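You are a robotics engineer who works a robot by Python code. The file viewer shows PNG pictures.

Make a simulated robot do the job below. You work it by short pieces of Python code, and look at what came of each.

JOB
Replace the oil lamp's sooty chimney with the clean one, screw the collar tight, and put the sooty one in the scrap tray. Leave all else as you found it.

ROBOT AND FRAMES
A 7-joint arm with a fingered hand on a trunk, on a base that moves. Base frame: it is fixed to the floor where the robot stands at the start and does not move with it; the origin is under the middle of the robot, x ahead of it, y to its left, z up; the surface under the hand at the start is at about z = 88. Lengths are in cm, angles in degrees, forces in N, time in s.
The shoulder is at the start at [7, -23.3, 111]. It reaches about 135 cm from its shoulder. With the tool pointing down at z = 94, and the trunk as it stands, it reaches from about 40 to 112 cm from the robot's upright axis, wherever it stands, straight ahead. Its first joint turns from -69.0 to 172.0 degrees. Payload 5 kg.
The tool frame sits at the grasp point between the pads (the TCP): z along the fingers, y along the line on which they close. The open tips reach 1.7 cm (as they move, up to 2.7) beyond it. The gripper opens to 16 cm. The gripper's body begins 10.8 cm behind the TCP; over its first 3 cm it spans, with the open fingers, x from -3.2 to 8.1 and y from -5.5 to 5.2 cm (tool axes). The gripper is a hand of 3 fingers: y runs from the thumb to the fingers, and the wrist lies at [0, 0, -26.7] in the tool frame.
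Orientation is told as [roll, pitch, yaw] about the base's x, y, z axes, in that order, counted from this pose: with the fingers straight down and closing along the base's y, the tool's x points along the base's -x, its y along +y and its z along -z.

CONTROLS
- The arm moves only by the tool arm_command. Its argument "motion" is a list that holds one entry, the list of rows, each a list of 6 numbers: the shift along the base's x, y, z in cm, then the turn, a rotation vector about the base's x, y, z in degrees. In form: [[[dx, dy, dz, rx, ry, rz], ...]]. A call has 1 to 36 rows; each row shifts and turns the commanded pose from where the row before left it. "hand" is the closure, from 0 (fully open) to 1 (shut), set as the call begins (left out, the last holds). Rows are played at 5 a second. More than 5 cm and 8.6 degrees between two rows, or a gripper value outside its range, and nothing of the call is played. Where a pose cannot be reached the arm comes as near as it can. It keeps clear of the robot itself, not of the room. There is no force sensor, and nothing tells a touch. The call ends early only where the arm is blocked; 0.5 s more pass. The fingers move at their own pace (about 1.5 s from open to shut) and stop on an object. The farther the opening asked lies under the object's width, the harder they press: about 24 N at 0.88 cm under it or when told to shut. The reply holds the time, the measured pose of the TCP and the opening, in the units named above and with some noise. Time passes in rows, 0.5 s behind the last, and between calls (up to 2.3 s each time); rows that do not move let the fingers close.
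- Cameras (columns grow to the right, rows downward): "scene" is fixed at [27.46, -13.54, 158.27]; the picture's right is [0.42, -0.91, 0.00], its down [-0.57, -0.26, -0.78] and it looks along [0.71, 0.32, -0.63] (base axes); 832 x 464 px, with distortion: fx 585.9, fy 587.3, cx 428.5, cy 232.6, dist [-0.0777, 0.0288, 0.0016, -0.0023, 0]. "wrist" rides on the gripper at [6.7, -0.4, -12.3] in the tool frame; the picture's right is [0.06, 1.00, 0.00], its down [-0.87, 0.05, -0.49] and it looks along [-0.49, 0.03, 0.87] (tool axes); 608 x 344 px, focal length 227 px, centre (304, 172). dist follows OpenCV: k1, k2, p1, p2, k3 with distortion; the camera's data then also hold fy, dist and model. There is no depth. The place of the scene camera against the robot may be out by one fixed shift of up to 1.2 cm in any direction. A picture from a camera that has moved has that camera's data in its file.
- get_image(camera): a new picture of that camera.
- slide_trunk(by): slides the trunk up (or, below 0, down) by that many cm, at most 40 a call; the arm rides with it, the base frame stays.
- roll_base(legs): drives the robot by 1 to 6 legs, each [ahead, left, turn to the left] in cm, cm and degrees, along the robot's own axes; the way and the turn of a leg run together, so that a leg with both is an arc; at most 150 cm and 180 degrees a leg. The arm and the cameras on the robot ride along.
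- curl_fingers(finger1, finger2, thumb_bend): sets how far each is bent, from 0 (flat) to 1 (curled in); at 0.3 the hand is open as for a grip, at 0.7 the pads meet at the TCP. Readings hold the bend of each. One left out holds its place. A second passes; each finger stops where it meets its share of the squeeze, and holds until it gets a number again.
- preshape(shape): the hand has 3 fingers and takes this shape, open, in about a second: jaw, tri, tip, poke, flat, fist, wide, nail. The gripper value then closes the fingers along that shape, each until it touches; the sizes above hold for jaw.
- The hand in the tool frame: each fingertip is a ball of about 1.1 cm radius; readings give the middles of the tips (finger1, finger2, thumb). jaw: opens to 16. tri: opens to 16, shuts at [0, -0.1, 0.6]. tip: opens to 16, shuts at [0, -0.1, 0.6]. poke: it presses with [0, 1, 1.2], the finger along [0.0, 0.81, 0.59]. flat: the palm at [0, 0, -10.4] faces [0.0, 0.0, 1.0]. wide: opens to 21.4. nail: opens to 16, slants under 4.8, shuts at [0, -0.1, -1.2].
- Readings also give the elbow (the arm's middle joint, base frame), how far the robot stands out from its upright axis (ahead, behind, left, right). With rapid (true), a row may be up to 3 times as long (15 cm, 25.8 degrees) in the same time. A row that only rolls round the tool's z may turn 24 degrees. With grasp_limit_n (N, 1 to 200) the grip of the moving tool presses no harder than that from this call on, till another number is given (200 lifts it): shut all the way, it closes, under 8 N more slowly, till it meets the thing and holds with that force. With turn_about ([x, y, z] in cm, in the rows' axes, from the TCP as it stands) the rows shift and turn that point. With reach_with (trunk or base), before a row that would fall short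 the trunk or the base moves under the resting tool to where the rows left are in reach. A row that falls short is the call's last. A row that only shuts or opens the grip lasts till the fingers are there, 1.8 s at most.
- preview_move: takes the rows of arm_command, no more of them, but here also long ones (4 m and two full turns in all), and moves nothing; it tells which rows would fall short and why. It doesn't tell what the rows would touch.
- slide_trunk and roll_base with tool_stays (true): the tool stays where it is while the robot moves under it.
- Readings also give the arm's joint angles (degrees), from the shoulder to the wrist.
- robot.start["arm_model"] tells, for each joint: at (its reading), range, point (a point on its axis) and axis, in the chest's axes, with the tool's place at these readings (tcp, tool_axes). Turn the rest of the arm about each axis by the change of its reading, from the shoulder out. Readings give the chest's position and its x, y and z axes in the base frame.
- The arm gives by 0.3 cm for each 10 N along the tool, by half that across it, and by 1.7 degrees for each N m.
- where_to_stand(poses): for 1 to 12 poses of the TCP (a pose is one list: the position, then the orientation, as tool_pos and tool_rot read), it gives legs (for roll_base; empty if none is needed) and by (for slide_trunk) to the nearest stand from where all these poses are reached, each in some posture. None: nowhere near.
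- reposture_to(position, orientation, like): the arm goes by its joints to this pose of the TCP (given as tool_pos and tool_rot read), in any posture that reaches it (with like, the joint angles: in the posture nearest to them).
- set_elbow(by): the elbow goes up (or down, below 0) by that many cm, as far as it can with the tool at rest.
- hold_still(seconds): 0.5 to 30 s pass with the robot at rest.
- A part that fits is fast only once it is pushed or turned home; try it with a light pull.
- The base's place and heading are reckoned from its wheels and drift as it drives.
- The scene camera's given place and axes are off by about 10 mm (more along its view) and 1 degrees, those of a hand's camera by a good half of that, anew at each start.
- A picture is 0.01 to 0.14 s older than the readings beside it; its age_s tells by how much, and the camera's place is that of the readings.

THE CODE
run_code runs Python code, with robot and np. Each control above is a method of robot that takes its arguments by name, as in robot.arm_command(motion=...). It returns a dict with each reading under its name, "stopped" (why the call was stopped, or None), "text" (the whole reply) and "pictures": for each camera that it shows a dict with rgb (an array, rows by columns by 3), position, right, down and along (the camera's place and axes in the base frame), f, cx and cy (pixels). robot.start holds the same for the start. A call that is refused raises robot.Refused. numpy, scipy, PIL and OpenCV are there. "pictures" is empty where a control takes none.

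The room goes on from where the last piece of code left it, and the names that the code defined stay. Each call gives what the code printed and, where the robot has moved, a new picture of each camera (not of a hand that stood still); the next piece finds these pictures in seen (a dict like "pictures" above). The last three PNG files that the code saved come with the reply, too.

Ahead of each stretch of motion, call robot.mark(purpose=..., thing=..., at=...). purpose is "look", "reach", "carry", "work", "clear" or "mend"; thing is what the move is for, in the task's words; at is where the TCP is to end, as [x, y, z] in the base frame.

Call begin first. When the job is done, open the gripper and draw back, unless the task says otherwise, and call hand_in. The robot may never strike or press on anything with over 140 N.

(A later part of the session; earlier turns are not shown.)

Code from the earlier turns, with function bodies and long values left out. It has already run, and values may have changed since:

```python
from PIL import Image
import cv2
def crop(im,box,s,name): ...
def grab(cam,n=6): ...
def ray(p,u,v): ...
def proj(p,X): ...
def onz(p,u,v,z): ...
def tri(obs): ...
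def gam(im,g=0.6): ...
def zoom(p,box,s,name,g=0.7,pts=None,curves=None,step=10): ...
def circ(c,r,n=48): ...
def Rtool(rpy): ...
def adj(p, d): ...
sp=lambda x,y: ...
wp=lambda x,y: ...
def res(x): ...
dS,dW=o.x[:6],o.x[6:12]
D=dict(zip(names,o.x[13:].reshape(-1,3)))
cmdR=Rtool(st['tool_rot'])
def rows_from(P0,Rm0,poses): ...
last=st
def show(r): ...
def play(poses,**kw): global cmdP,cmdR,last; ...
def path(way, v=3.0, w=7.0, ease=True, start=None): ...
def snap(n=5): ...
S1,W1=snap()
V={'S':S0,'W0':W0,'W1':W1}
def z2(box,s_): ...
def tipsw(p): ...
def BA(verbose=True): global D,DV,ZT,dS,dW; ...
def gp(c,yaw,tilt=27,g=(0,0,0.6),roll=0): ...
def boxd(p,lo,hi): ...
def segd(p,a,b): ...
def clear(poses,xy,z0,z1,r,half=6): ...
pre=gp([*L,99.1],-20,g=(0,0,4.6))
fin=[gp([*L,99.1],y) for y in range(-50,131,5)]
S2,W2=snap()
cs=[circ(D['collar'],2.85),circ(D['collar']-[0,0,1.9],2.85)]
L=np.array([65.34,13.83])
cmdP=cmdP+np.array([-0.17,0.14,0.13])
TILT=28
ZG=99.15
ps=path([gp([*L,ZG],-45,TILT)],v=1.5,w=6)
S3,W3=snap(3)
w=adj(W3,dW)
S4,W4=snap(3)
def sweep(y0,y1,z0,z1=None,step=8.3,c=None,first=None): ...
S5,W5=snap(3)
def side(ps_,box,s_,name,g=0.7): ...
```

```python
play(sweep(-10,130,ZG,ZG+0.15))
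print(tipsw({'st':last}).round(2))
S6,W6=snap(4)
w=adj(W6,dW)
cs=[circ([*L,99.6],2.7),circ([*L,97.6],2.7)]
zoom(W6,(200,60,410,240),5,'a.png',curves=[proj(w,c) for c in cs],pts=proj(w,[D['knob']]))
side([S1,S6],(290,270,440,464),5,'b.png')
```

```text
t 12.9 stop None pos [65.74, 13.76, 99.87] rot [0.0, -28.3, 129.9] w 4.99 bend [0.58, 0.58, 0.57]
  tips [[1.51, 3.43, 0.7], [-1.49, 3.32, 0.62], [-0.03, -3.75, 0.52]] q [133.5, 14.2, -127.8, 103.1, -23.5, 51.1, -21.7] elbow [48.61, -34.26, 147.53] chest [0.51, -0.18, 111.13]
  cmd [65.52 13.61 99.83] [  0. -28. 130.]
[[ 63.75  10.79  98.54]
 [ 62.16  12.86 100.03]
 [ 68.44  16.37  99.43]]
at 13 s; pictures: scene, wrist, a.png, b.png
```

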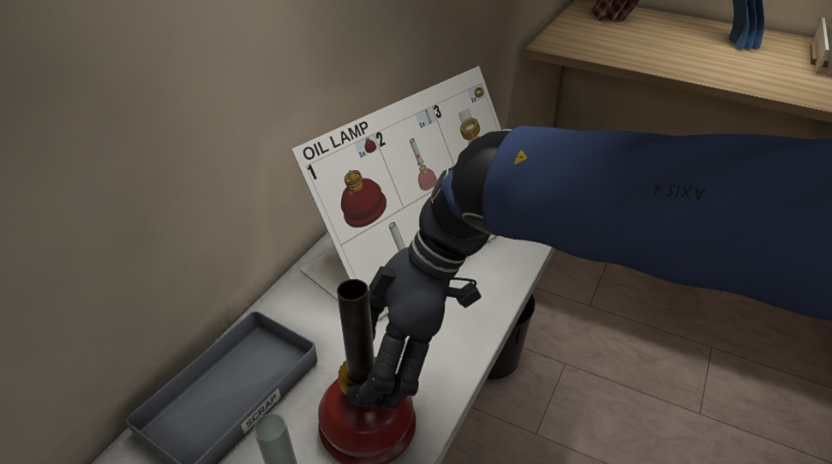

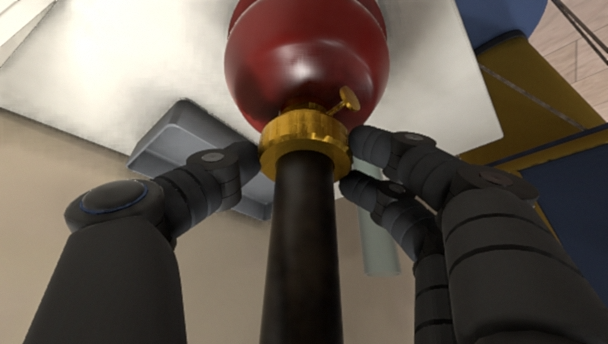

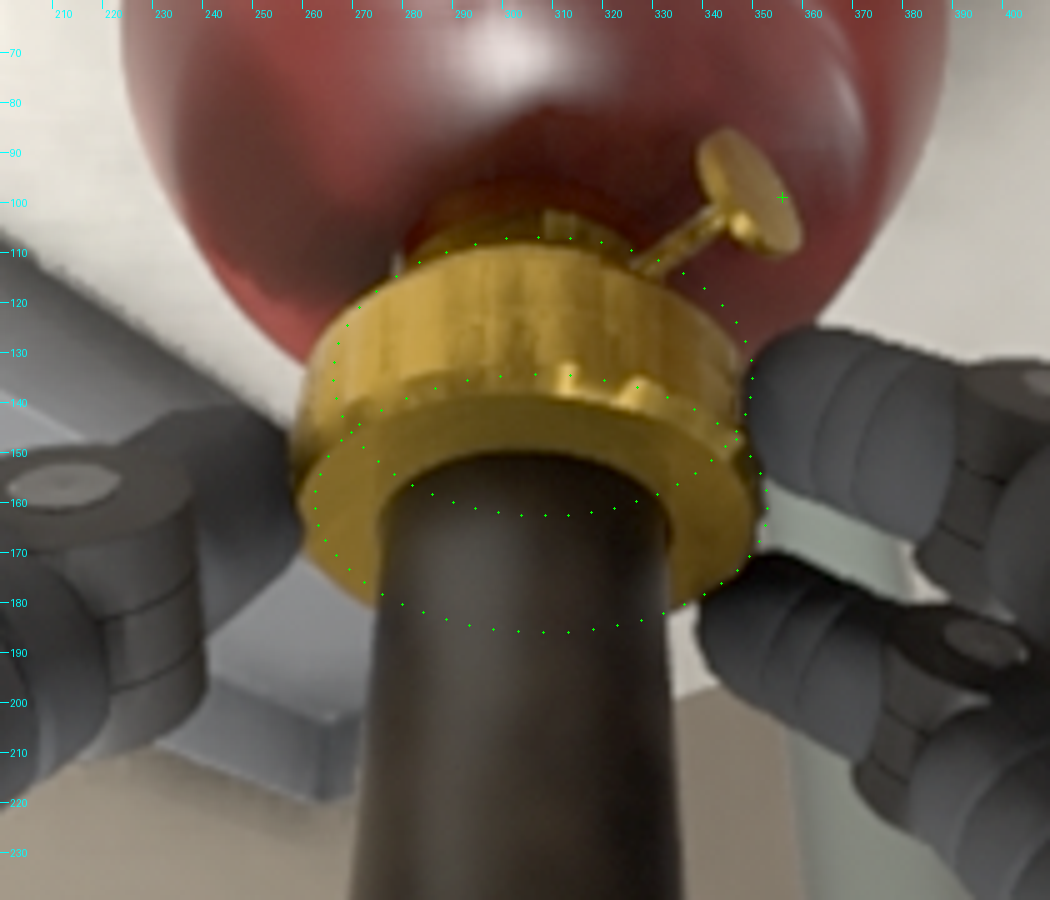

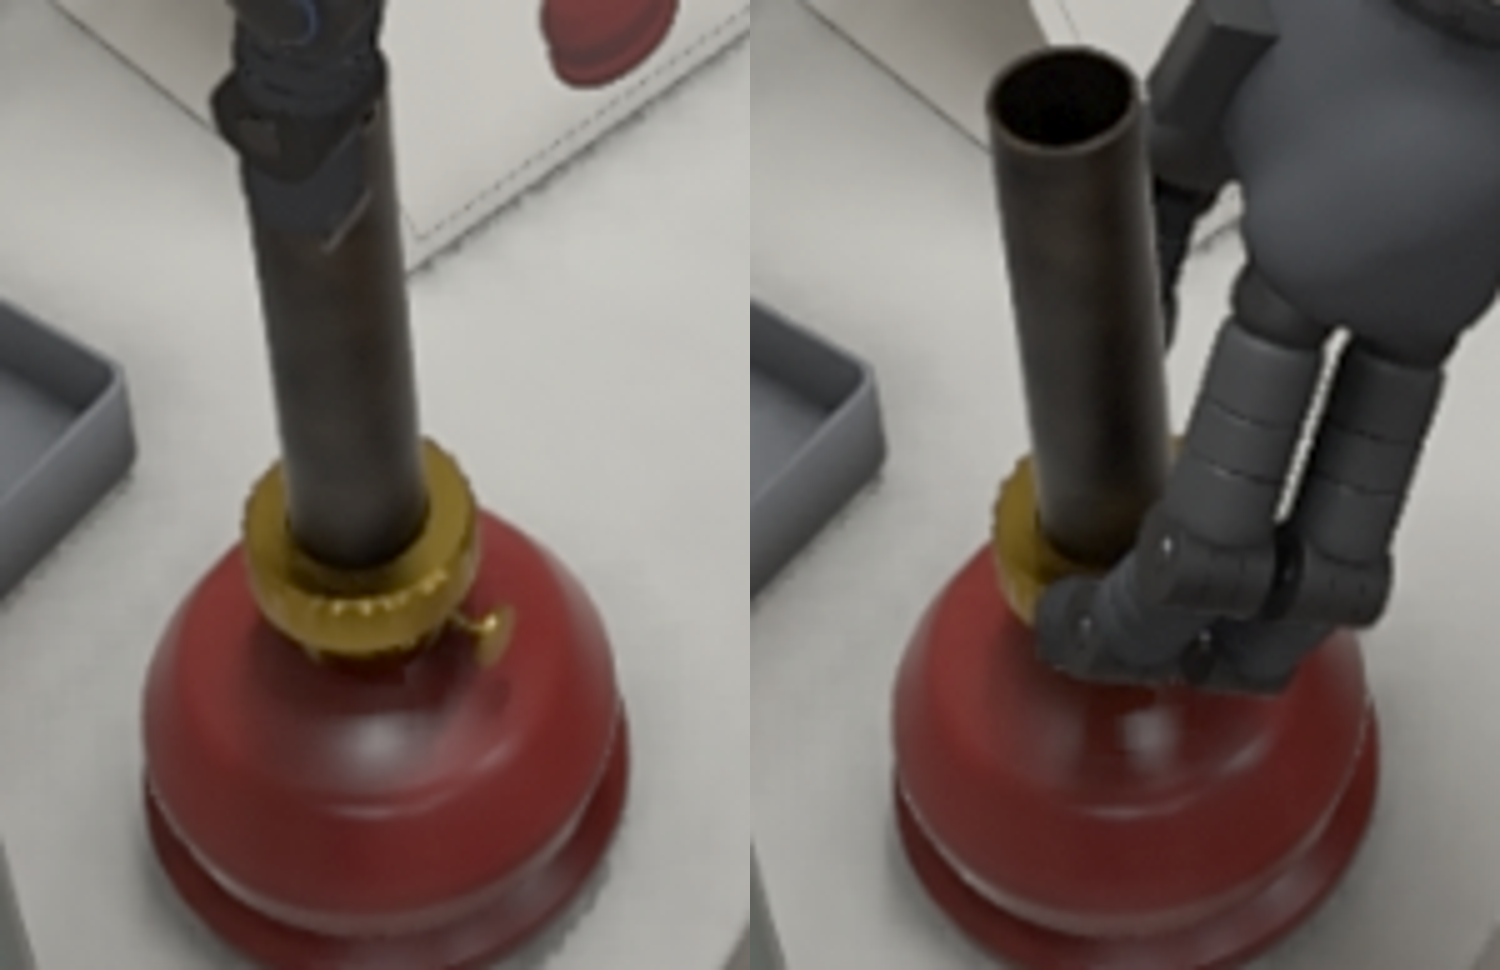

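```python
play([(cmdP+[0,0,0.3],cmdR)])
print(tipsw({'st':last}).round(2))
S7,W7=snap(4)
side([W6,W7],(210,40,400,220),4,'a.png')
side([S6,S7],(290,270,440,464),5,'b.png')
def shift(a,b,box):
    # sub-pixel shift of a patch from picture a to picture b
    g=lambda p:cv2.cvtColor(p['rgb'],cv2.COLOR_RGB2GRAY).astype(np.float32)
    A,B=g(a),g(b);x0,y0,x1,y1=box
    M=np.array([[1,0,x0],[0,1,y0]],np.float32)
    try: cc,M=cv2.findTransformECC(A[y0:y1,x0:x1],B,M,cv2.MOTION_TRANSLATION,(3,100,1e-6),None,1)
    except Exception as e: return None
    return (round(float(M[0,2]-x0),2),round(float(M[1,2]-y0),2),round(cc,3))
for nme,a,b in(('1-6',S1,S6),('6-7',S6,S7)):
    print(nme,'lamp',shift(a,b,(312,415,345,460)),'collar',shift(a,b,(334,358,347,392)),'chim',shift(a,b,(333,276,360,305)),'tray',shift(a,b,(240,305,320,380)))
print('wrist knob',shift(W6,W7,(335,80,365,114)),'collar',shift(W6,W7,(275,132,335,165)))
```

```text
t 13.2 stop None pos [65.73, 13.73, 99.92] rot [0.0, -28.3, 129.9] w 4.99 bend [0.58, 0.59, 0.57]
  tips [[1.51, 3.43, 0.7], [-1.49, 3.32, 0.62], [-0.03, -3.75, 0.52]] q [133.5, 14.2, -127.8, 103.1, -23.6, 51.2, -21.7] elbow [48.61, -34.26, 147.53] chest [0.52, -0.21, 111.13]
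  cmd [ 65.52  13.61 100.13] [  0. -28. 130.]
[[ 63.74  10.76  98.59]
 [ 62.15  12.83 100.08]
 [ 68.43  16.34  99.48]]
1-6 lamp (-0.16, -0.24, 0.996) collar (-0.06, -0.51, 0.99) chim (2.45, 5.19, 0.718) tray (-0.0, -0.01, 1.0)
6-7 lamp (-0.02, -0.02, 1.0) collar (0.05, 0.05, 0.999) chim (0.12, 0.12, 0.999) tray (-0.0, 0.0, 1.0)
wrist knob (0.12, 0.01, 0.994) collar (0.05, -0.14, 0.998)
at 13 s; pictures: scene, wrist, a.png, b.png
```

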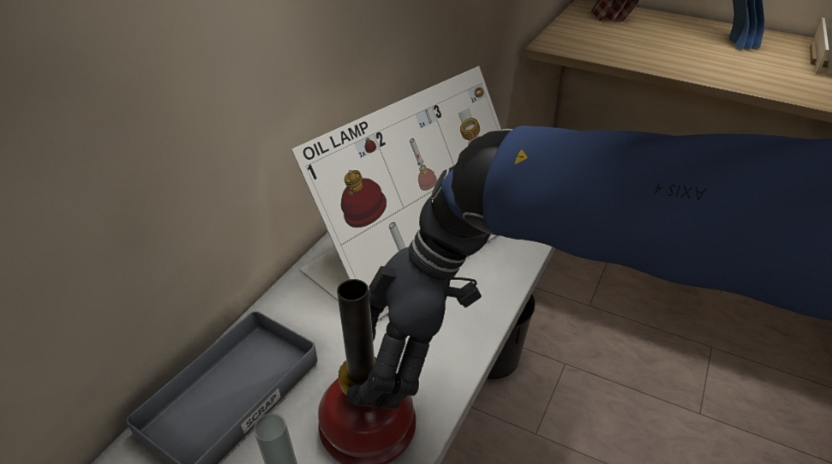

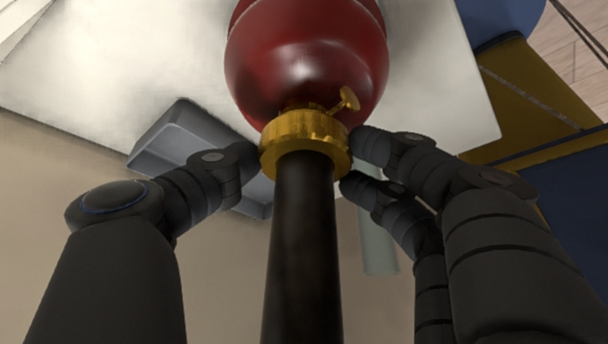

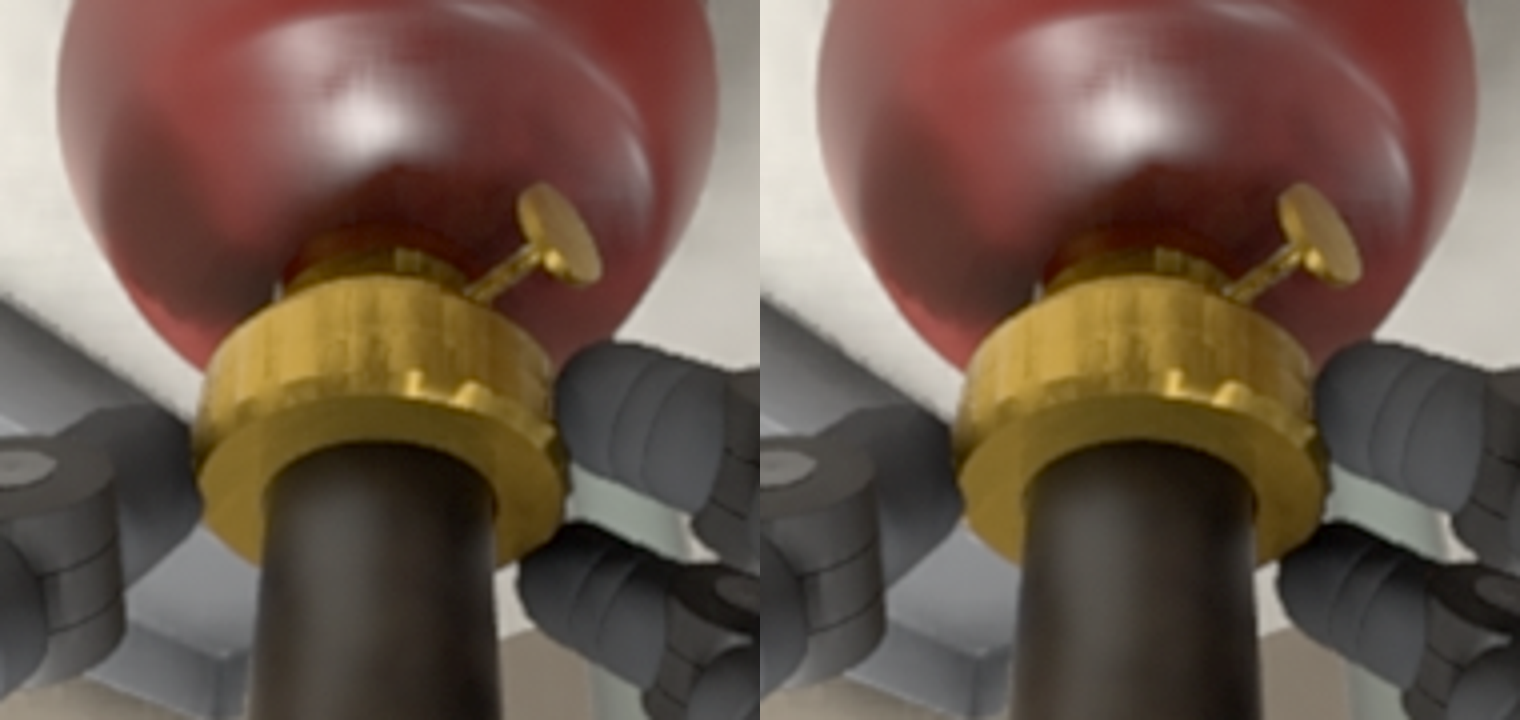

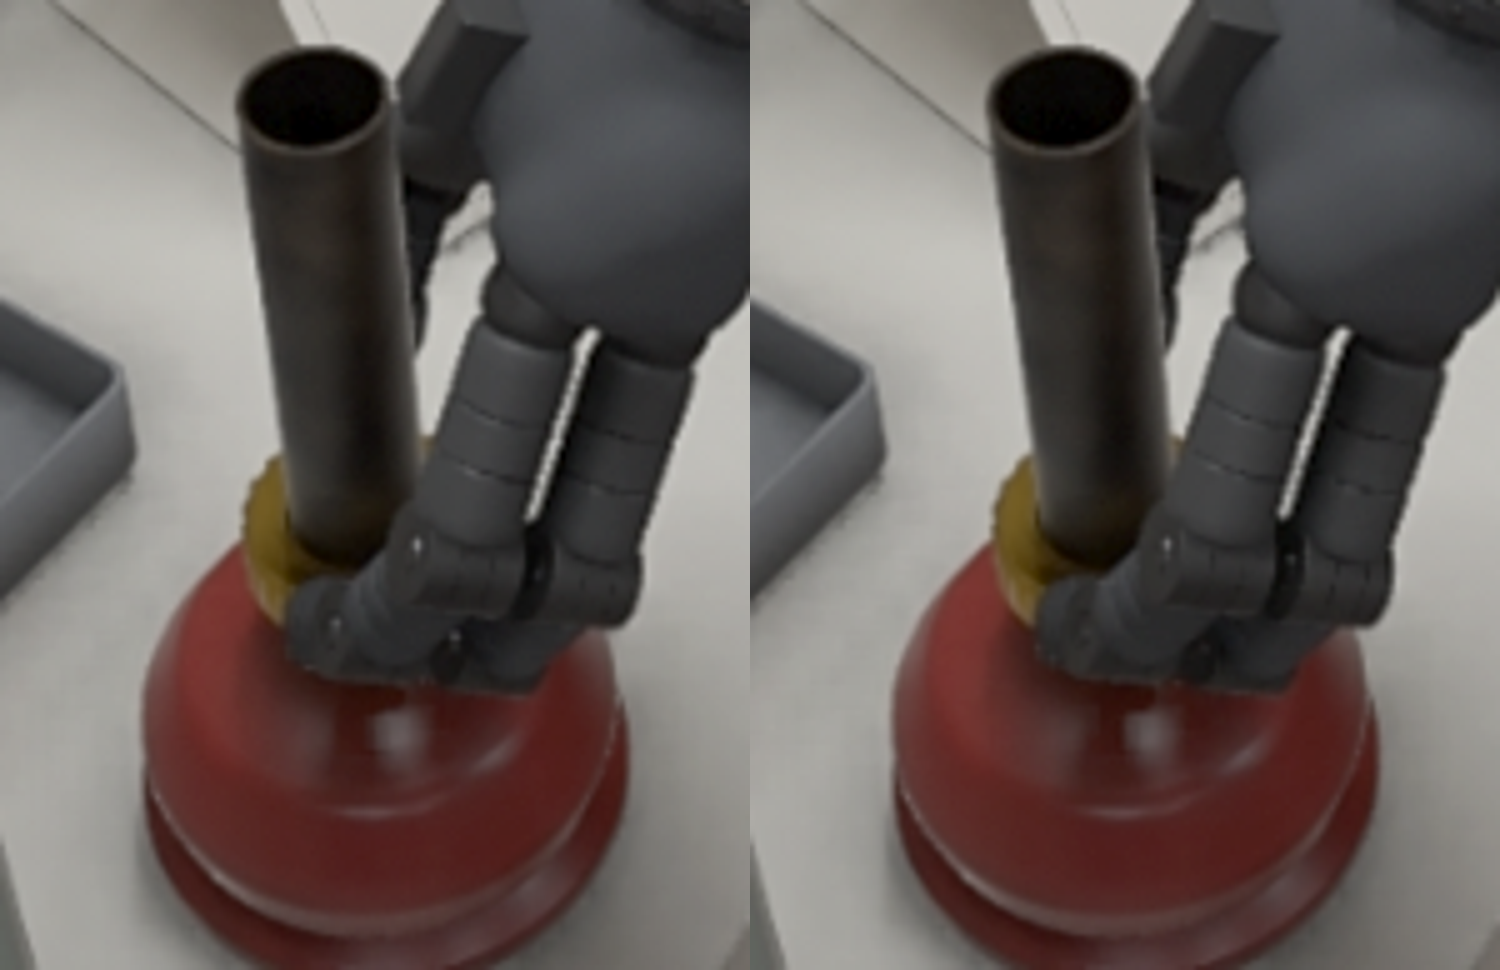

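```python
print(W6['position'],W7['position'],W6['along'],W7['along'])
r=robot.get_image(camera='wrist'); print({k:v for k,v in r.items() if k!='pictures'}); print(r['pictures']['wrist']['position'])
print('bg',shift(W6,W7,(470,100,520,150)),shift(W6,W7,(120,90,200,140)),shift(W6,W7,(0,80,70,130)))
print('hand in scene',shift(S6,S7,(405,230,470,285)),shift(S6,S7,(375,330,430,400)))
```

```text
[ 73.39   5.1  107.58] [ 73.4    5.07 107.63] [-0.5648  0.6298 -0.5331] [-0.5656  0.6293 -0.5329]
{'stopped': None, 'text': 'taken', 'taken': ''}
[ 73.4    5.07 107.63]
bg (-1.43, 0.32, 0.999) (-0.89, -0.75, 0.997) (1.1, -0.16, 0.999)
hand in scene (0.26, -0.3, 0.997) (0.23, -0.09, 0.997)
at 13 s; pictures: none, as the robot has not moved
```

```python
robot.mark(purpose='work',thing='collar',at=[65.5,13.6,100.0])
L2=L+np.array([-0.03,0.0])
play([gp([*L,ZG+0.15],130,TILT)],hand=0.48)
play(sweep(130,-52,ZG+0.15,ZG+0.1))
S8,W8=snap(4)
play([(cmdP,cmdR)],hand=1.0)
print(tipsw({'st':last}).round(2))
play(sweep(-52,133,ZG+0.1,ZG+0.3))
print(tipsw({'st':last}).round(2))
S9,W9=snap(4)
side([W6,W9],(210,40,400,220),4,'a.png')
side([S6,S9],(290,270,440,464),5,'b.png')
side([W3,W8],(210,40,400,220),4,'c.png')
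print('lamp',shift(S6,S9,(312,415,345,460)),'collar',shift(S6,S9,(334,358,347,380)),'chim',shift(S6,S9,(333,276,360,305)))
```

```text
t 14.0 stop None pos [65.44, 13.64, 99.81] rot [-0.1, -28.3, 129.9] w 5.95 bend [0.56, 0.56, 0.55]
  tips [[1.57, 3.92, 0.6], [-1.5, 3.96, 0.59], [0.09, -4.27, 0.58]] q [133.5, 14.2, -127.8, 103.3, -23.6, 50.9, -21.7] elbow [48.72, -34.32, 147.4] chest [0.47, -0.17, 110.9]
  cmd [65.52 13.61 99.83] [  0. -28. 130.]
t 19.4 stop None pos [65.16, 14.11, 99.78] rot [-0.1, -28.1, -51.7] w 8.27 bend [0.49, 0.49, 0.49]
  tips [[1.51, 5.15, 0.58], [-1.57, 5.24, 0.6], [-0.03, -5.44, 0.5]] q [141.6, -11.2, -118.8, 103.3, -71.5, 31.6, 152.4] elbow [42.42, -9.18, 152.47] chest [0.33, -0.12, 110.99]
  cmd [65.17 14.05 99.78] [  0. -28. -52.]
t 21.1 stop None pos [65.14, 14.1, 99.8] rot [-0.1, -28.1, -51.6] w 4.93 bend [0.57, 0.58, 0.58]
  tips [[1.54, 3.65, 0.53], [-1.53, 3.47, 0.54], [-0.01, -3.61, 0.53]] q [141.7, -11.2, -118.8, 103.4, -71.4, 31.5, 152.4] elbow [42.08, -9.25, 152.61] chest [0.31, -0.11, 110.99]
  cmd [65.17 14.05 99.78] [  0. -28. -52.]
[[ 67.31  17.23  98.6 ]
 [ 68.86  15.   100.04]
 [ 62.47  11.66  99.34]]
t 26.2 stop None pos [65.61, 13.89, 100.1] rot [-0.2, -27.9, 133.2] w 4.92 bend [0.58, 0.58, 0.57]
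  tips [[1.45, 3.51, 0.61], [-1.48, 3.36, 0.61], [-0.03, -3.69, 0.45]] q [134.4, 12.9, -129.2, 102.4, -22.2, 52.8, -24.0] elbow [48.19, -33.15, 147.95] chest [0.51, -0.18, 110.89]
  cmd [65.53 13.62 99.98] [  0. -28. 133.]
[[ 63.73  10.77  98.87]
 [ 62.07  12.76 100.24]
 [ 68.14  16.59  99.73]]
lamp (-0.05, 0.16, 0.999) collar (-0.25, -0.62, 0.988) chim (-0.07, -0.02, 1.0)
at 26 s; pictures: scene, wrist, a.png, b.png, c.png
```

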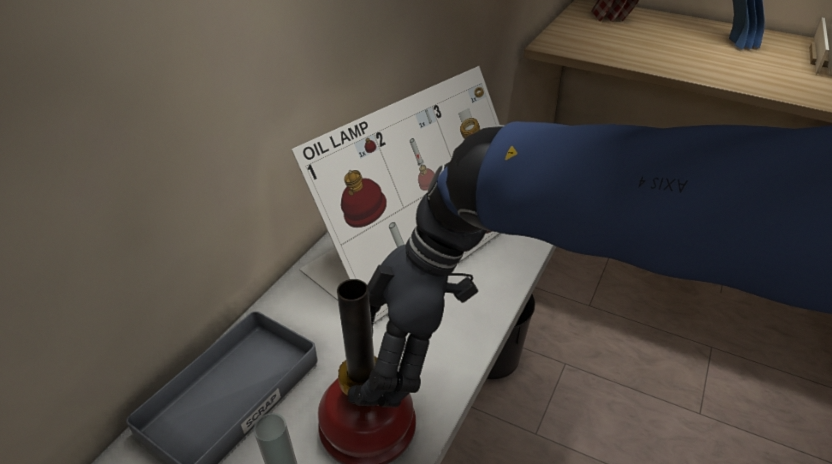

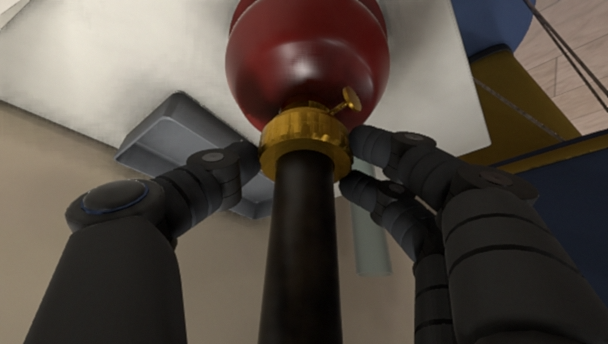

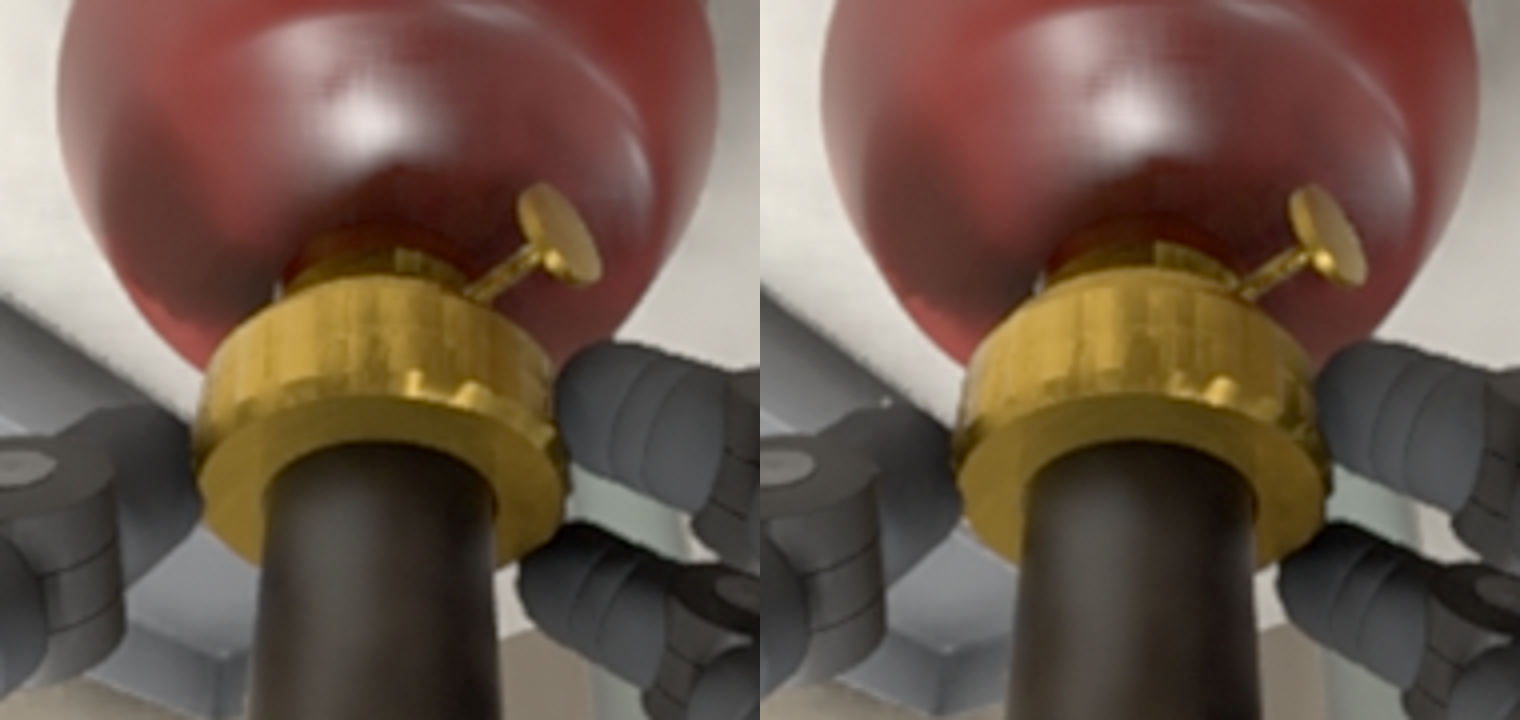

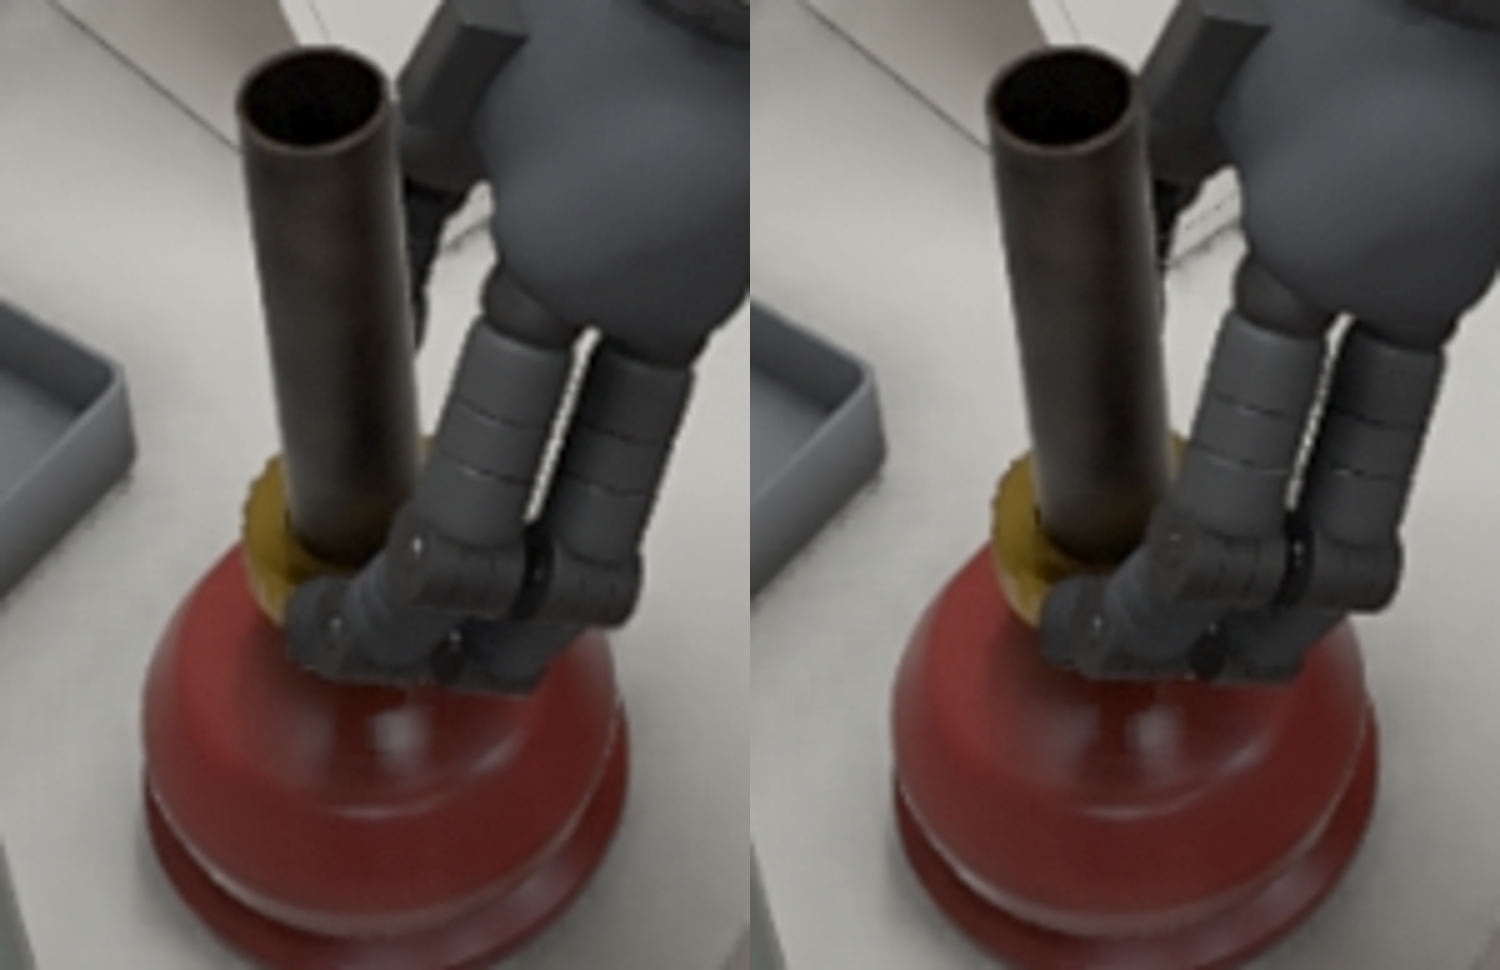

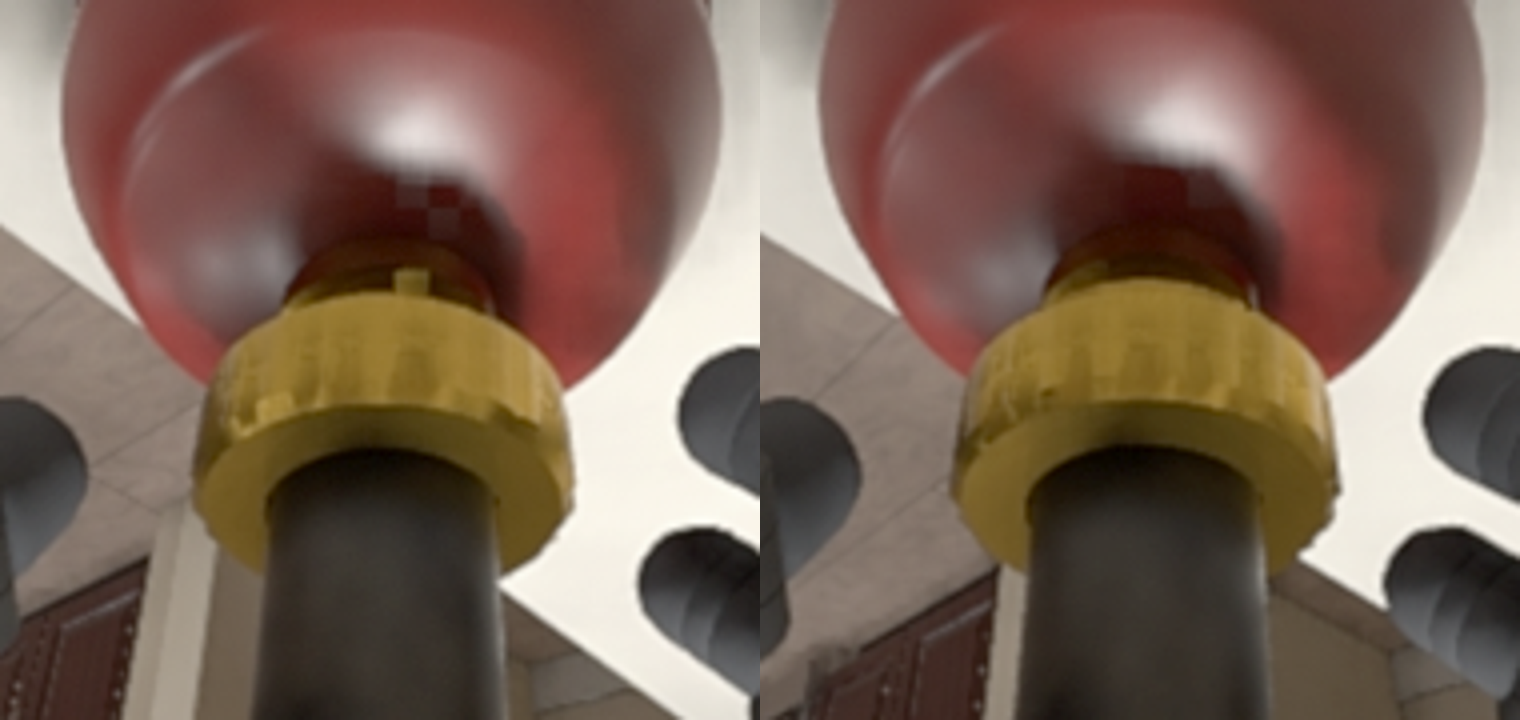

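```python
play([(cmdP+[0,0,0.2],cmdR),(cmdP+[0,0,0.35],cmdR)])
S10,W10=snap(4)
print(W9['position'],W10['position'])
side([W9,W10],(210,40,400,220),4,'a.png')
print('lamp',shift(S9,S10,(312,415,345,460)),'collar',shift(S9,S10,(334,358,347,380)),'chim',shift(S9,S10,(333,276,360,305)))
print('wrist knob',shift(W9,W10,(335,80,365,114)),'collar',shift(W9,W10,(275,132,335,165)))
```

```text
t 27.0 stop None pos [65.63, 13.81, 100.07] rot [-0.2, -28.0, 133.4] w 4.91 bend [0.58, 0.59, 0.58]
  tips [[1.45, 3.51, 0.61], [-1.48, 3.36, 0.61], [-0.03, -3.69, 0.45]] q [134.5, 13.0, -129.1, 102.4, -22.2, 53.0, -24.1] elbow [48.45, -33.21, 148.24] chest [0.55, -0.23, 110.87]
  cmd [ 65.53  13.62 100.33] [  0. -28. 133.]
[ 73.9    5.56 107.94] [ 73.7    5.63 107.96]
lamp (-0.03, 0.02, 1.0) collar (0.03, 0.14, 0.999) chim (0.18, 0.54, 0.997)
wrist knob (0.05, -0.74, 0.974) collar (0.31, -0.88, 0.998)
at 27 s; pictures: scene, wrist, a.png
```

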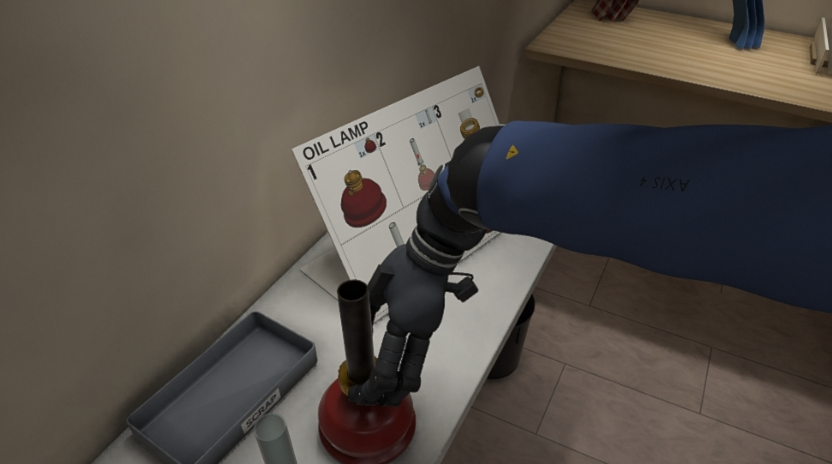

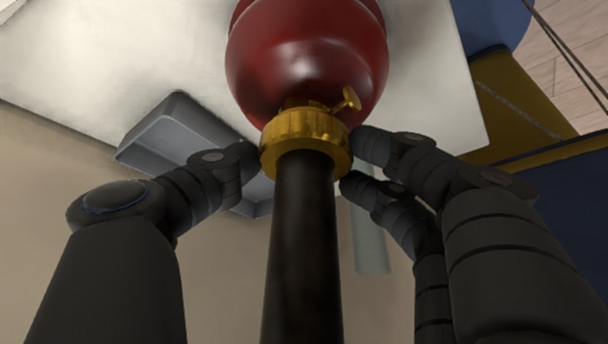

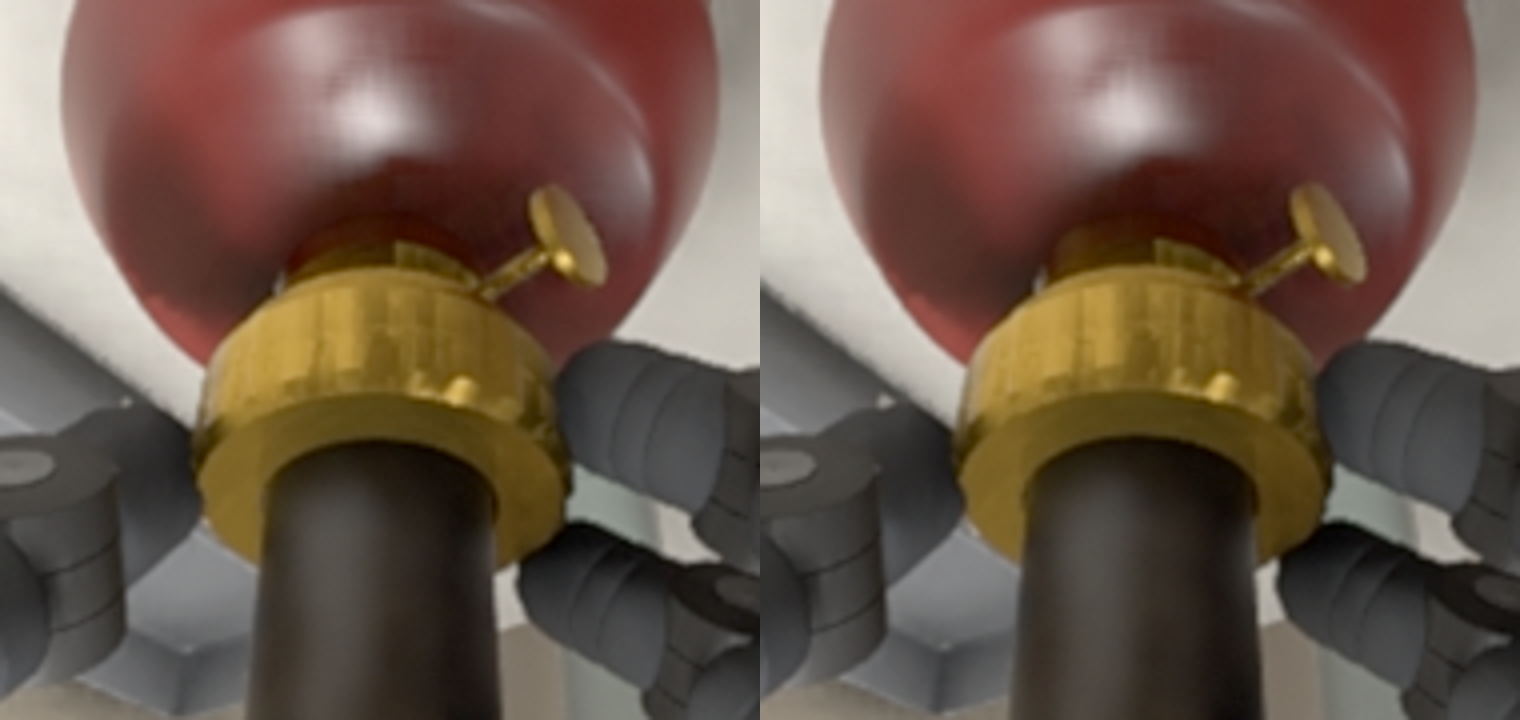

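```python
play([gp([*L,ZG+0.3],133,TILT)],hand=0.48)
play(sweep(133,-52,ZG+0.3,ZG+0.25))
play([(cmdP,cmdR)],hand=1.0)
print(tipsw({'st':last}).round(2))
play(sweep(-52,133,ZG+0.25,ZG+0.5)+[gp([*L,ZG+0.75],133,TILT)])
print(tipsw({'st':last}).round(2))
S11,W11=snap(4)
print(W11['position'])
side([W9,W11],(210,40,400,220),4,'a.png')
print('lamp',shift(S9,S11,(312,415,345,460)),'collar',shift(S9,S11,(334,358,347,380)),'chim',shift(S9,S11,(333,276,360,305)))
print('wrist knob',shift(W9,W11,(335,80,365,114)),'collar',shift(W9,W11,(275,132,335,165)))
```

```text
t 27.7 stop None pos [65.45, 13.75, 100.1] rot [-0.4, -28.0, 133.3] w 5.44 bend [0.57, 0.57, 0.56]
  tips [[1.51, 3.73, 0.6], [-1.46, 3.59, 0.6], [0.0, -4.13, 0.44]] q [134.4, 13.0, -129.1, 102.4, -22.3, 52.9, -24.1] elbow [48.35, -33.11, 147.9] chest [0.44, -0.2, 111.0]
  cmd [65.53 13.62 99.98] [  0. -28. 133.]
t 33.2 stop None pos [65.16, 14.07, 100.07] rot [-0.2, -27.9, -51.9] w 8.27 bend [0.49, 0.49, 0.49]
  tips [[1.47, 5.18, 0.58], [-1.5, 5.17, 0.56], [-0.03, -5.4, 0.52]] q [140.9, -10.8, -117.9, 102.9, -73.0, 31.3, 151.8] elbow [42.76, -9.71, 152.12] chest [0.34, -0.06, 111.04]
  cmd [65.17 14.05 99.93] [  0. -28. -52.]
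t 34.9 stop None pos [65.14, 14.07, 100.05] rot [-0.2, -27.9, -51.8] w 5.1 bend [0.57, 0.58, 0.57]
  tips [[1.55, 3.6, 0.54], [-1.54, 3.48, 0.65], [-0.04, -3.7, 0.49]] q [140.9, -10.7, -117.9, 103.0, -72.9, 31.2, 151.8] elbow [42.76, -9.71, 152.12] chest [0.34, -0.05, 111.03]
  cmd [65.17 14.05 99.93] [  0. -28. -52.]
[[ 67.28  17.17  98.84]
 [ 68.91  14.91 100.19]
 [ 62.39  11.58  99.65]]
t 40.3 stop None pos [65.51, 13.78, 100.21] rot [-0.3, -28.2, 133.3] w 4.92 bend [0.58, 0.59, 0.57]
  tips [[1.54, 3.41, 0.59], [-1.49, 3.36, 0.61], [-0.04, -3.7, 0.49]] q [134.0, 13.4, -128.1, 102.3, -23.6, 52.9, -24.6] elbow [48.28, -33.2, 147.61] chest [0.63, -0.26, 110.89]
  cmd [ 65.53  13.62 100.43] [  0. -28. 133.]
[[ 63.76  10.66  98.95]
 [ 61.96  12.65 100.36]
 [ 68.03  16.51  99.81]]
[ 73.83   5.46 108.04]
lamp (-0.13, 0.09, 0.999) collar (-0.32, -0.19, 0.992) chim (0.05, 0.42, 0.997)
wrist knob (-0.94, -2.92, 0.979) collar (0.24, -1.14, 0.957)
at 40 s; pictures: scene, wrist, a.png
```

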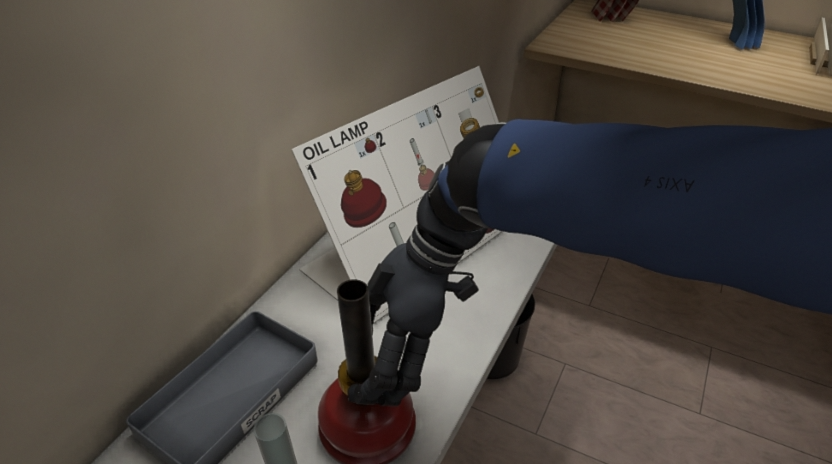

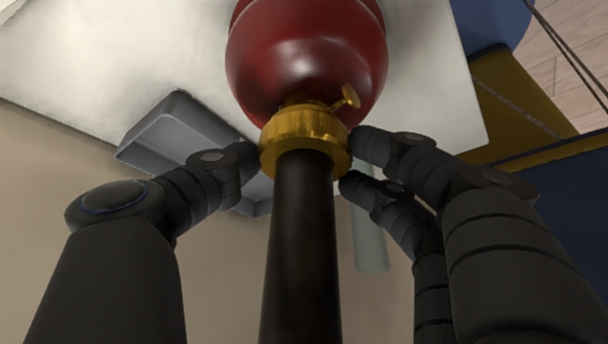

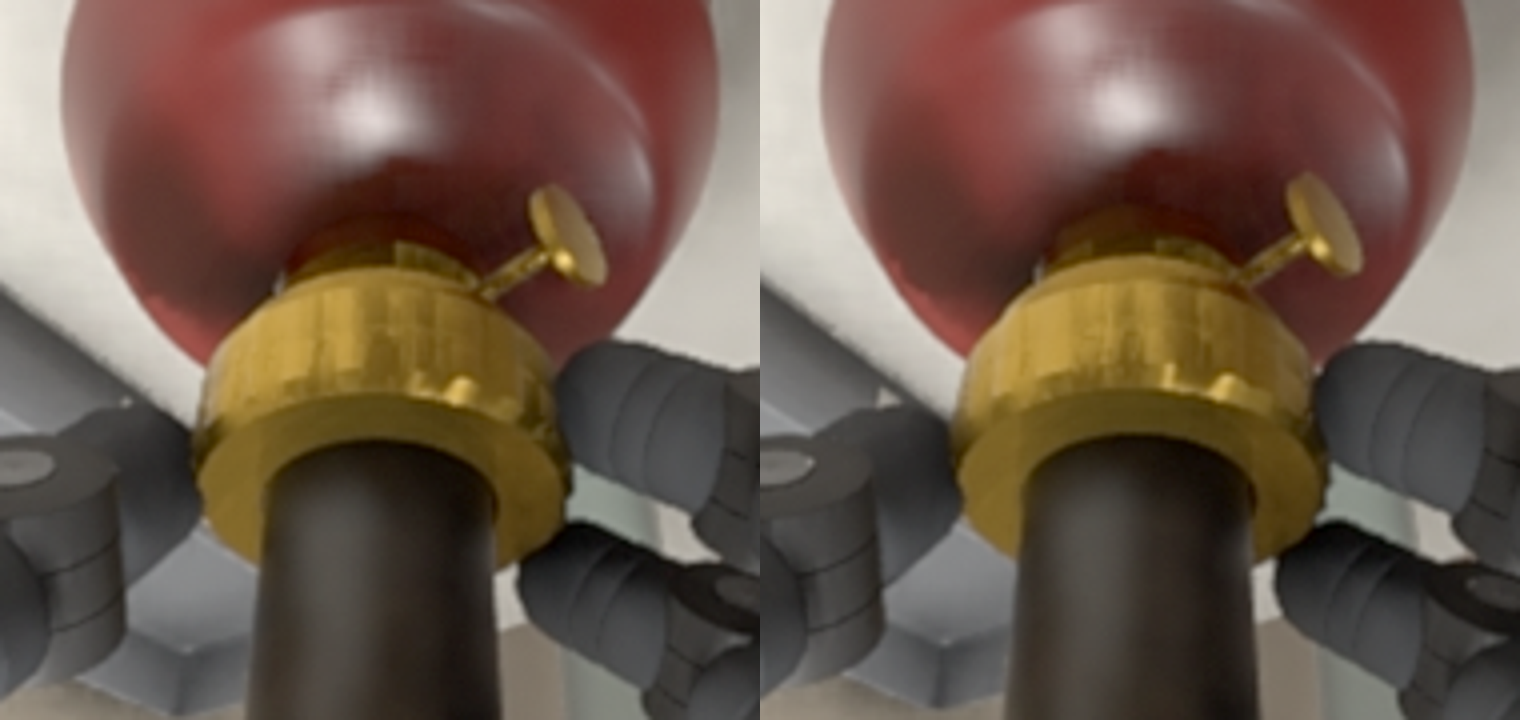

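```python
play([gp([*L,ZG+0.45],133,TILT)],hand=0.48)
play(sweep(133,-52,ZG+0.45,ZG+0.35))
play([(cmdP,cmdR)],hand=1.0)
print(tipsw({'st':last}).round(2))
play(sweep(-52,133,ZG+0.35,ZG+0.65)+[gp([*L,ZG+0.9],133,TILT)])
print(tipsw({'st':last}).round(2))
S12,W12=snap(4)
print(W12['position'])
side([W11,W12],(210,40,400,220),4,'a.png')
print('lamp',shift(S11,S12,(312,415,345,460)),'collar',shift(S11,S12,(334,358,347,380)),'chim',shift(S11,S12,(333,276,360,305)))
print('wrist knob',shift(W11,W12,(335,80,365,114)),'collar',shift(W11,W12,(275,132,335,165)))
```

```text
t 41.1 stop None pos [65.47, 13.76, 100.15] rot [-0.4, -28.1, 133.2] w 5.87 bend [0.56, 0.56, 0.55]
  tips [[1.53, 3.92, 0.65], [-1.45, 3.78, 0.61], [-0.07, -4.25, 0.52]] q [134.0, 13.4, -128.2, 102.5, -23.6, 52.7, -24.7] elbow [48.44, -33.37, 147.74] chest [0.42, -0.25, 110.98]
  cmd [ 65.53  13.62 100.13] [  0. -28. 133.]
t 46.5 stop None pos [65.19, 14.15, 100.08] rot [0.1, -27.7, -51.9] w 8.29 bend [0.49, 0.49, 0.5]
  tips [[1.54, 5.24, 0.68], [-1.42, 5.14, 0.67], [-0.02, -5.39, 0.52]] q [141.4, -10.9, -118.3, 103.2, -72.0, 31.6, 152.2] elbow [42.27, -9.53, 152.46] chest [0.36, -0.16, 111.02]
  cmd [ 65.17  14.05 100.03] [  0. -28. -52.]
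t 48.2 stop None pos [65.09, 14.23, 100.05] rot [-0.1, -27.8, -51.9] w 5.18 bend [0.58, 0.58, 0.57]
  tips [[1.58, 3.56, 0.58], [-1.51, 3.61, 0.63], [-0.05, -3.71, 0.39]] q [141.4, -10.9, -118.3, 103.3, -72.0, 31.5, 152.2] elbow [42.27, -9.53, 152.46] chest [0.32, -0.14, 111.02]
  cmd [ 65.17  14.05 100.03] [  0. -28. -52.]
[[ 67.2   17.31  98.79]
 [ 68.94  15.17 100.19]
 [ 62.31  11.76  99.73]]
t 53.6 stop None pos [65.6, 13.81, 100.49] rot [-0.2, -28.1, 133.5] w 4.97 bend [0.58, 0.59, 0.57]
  tips [[1.54, 3.35, 0.65], [-1.52, 3.39, 0.61], [-0.05, -3.71, 0.39]] q [134.6, 12.9, -129.2, 102.1, -22.1, 53.5, -24.1] elbow [48.0, -33.06, 148.35] chest [0.63, -0.24, 110.98]
  cmd [ 65.53  13.62 100.58] [  0. -28. 133.]
[[ 63.89  10.75  99.18]
 [ 62.02  12.66 100.66]
 [ 68.14  16.53 100.18]]
[ 73.98   5.44 108.13]
lamp (-0.1, 0.06, 0.999) collar (-0.16, -0.64, 0.992) chim (-0.2, -0.36, 0.998)
wrist knob (-0.41, -0.53, 0.98) collar (-2.05, 0.59, 0.936)
at 54 s; pictures: scene, wrist, a.png
```

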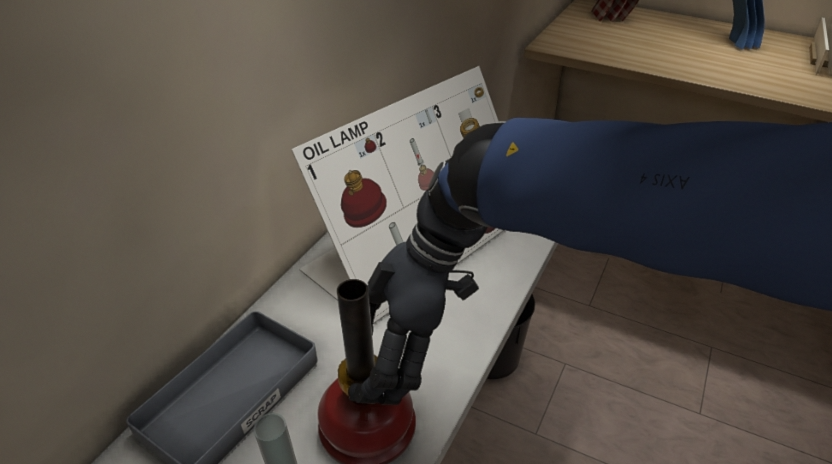

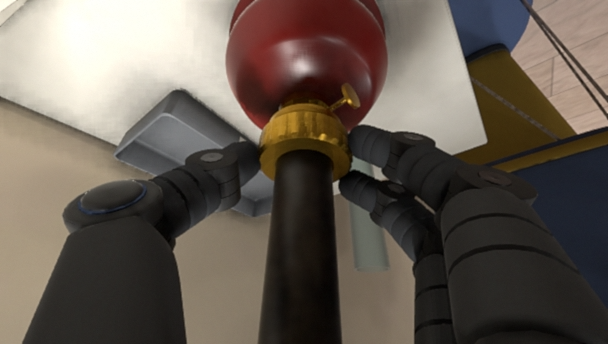

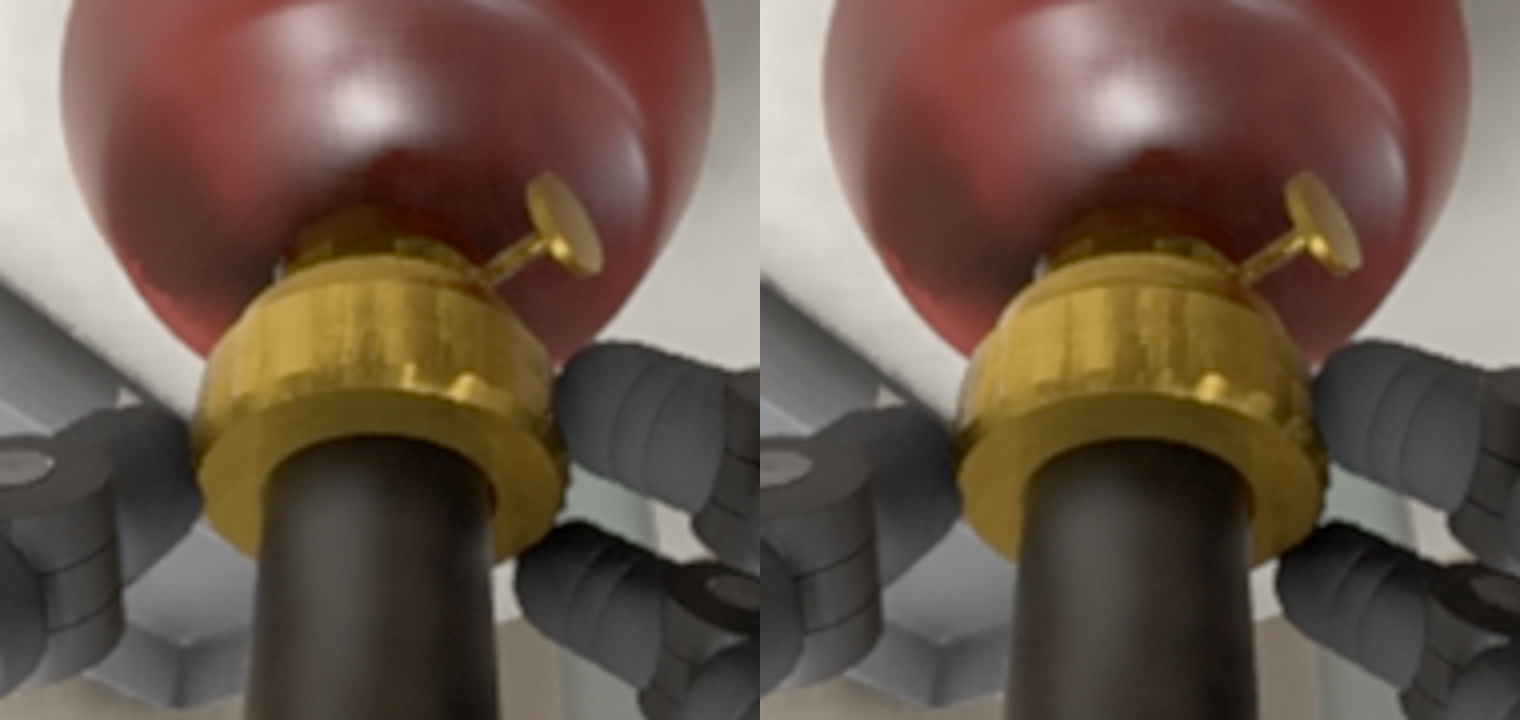

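```python
play([(cmdP+[0,0,0.15],cmdR),(cmdP+[0,0,0.3],cmdR)])
S13,W13=snap(4)
print(W13['position'])
side([W12,W13],(210,40,400,220),4,'a.png')
print('lamp',shift(S12,S13,(312,415,345,460)),'collar',shift(S12,S13,(334,358,347,380)),'chim',shift(S12,S13,(333,276,360,305)))
print('wrist knob',shift(W12,W13,(335,80,365,114)),'collar',shift(W12,W13,(275,132,335,165)))
```

```text
t 54.4 stop None pos [65.75, 13.72, 100.98] rot [-0.4, -28.1, 133.6] w 4.75 bend [0.58, 0.61, 0.57]
  tips [[1.54, 3.35, 0.65], [-1.53, 2.76, 0.48], [-0.03, -3.57, 0.41]] q [134.9, 13.0, -129.0, 102.0, -22.2, 53.8, -24.2] elbow [47.9, -33.17, 148.5] chest [0.61, -0.25, 111.01]
  cmd [ 65.53  13.62 100.88] [  0. -28. 133.]
[ 73.77   5.47 108.8 ]
lamp (0.31, -0.11, 0.998) collar (0.28, -0.09, 0.996) chim (0.24, -0.07, 0.998)
wrist knob (0.39, -5.31, 0.958) collar (1.87, -7.26, 0.987)
at 54 s; pictures: scene, wrist, a.png
```

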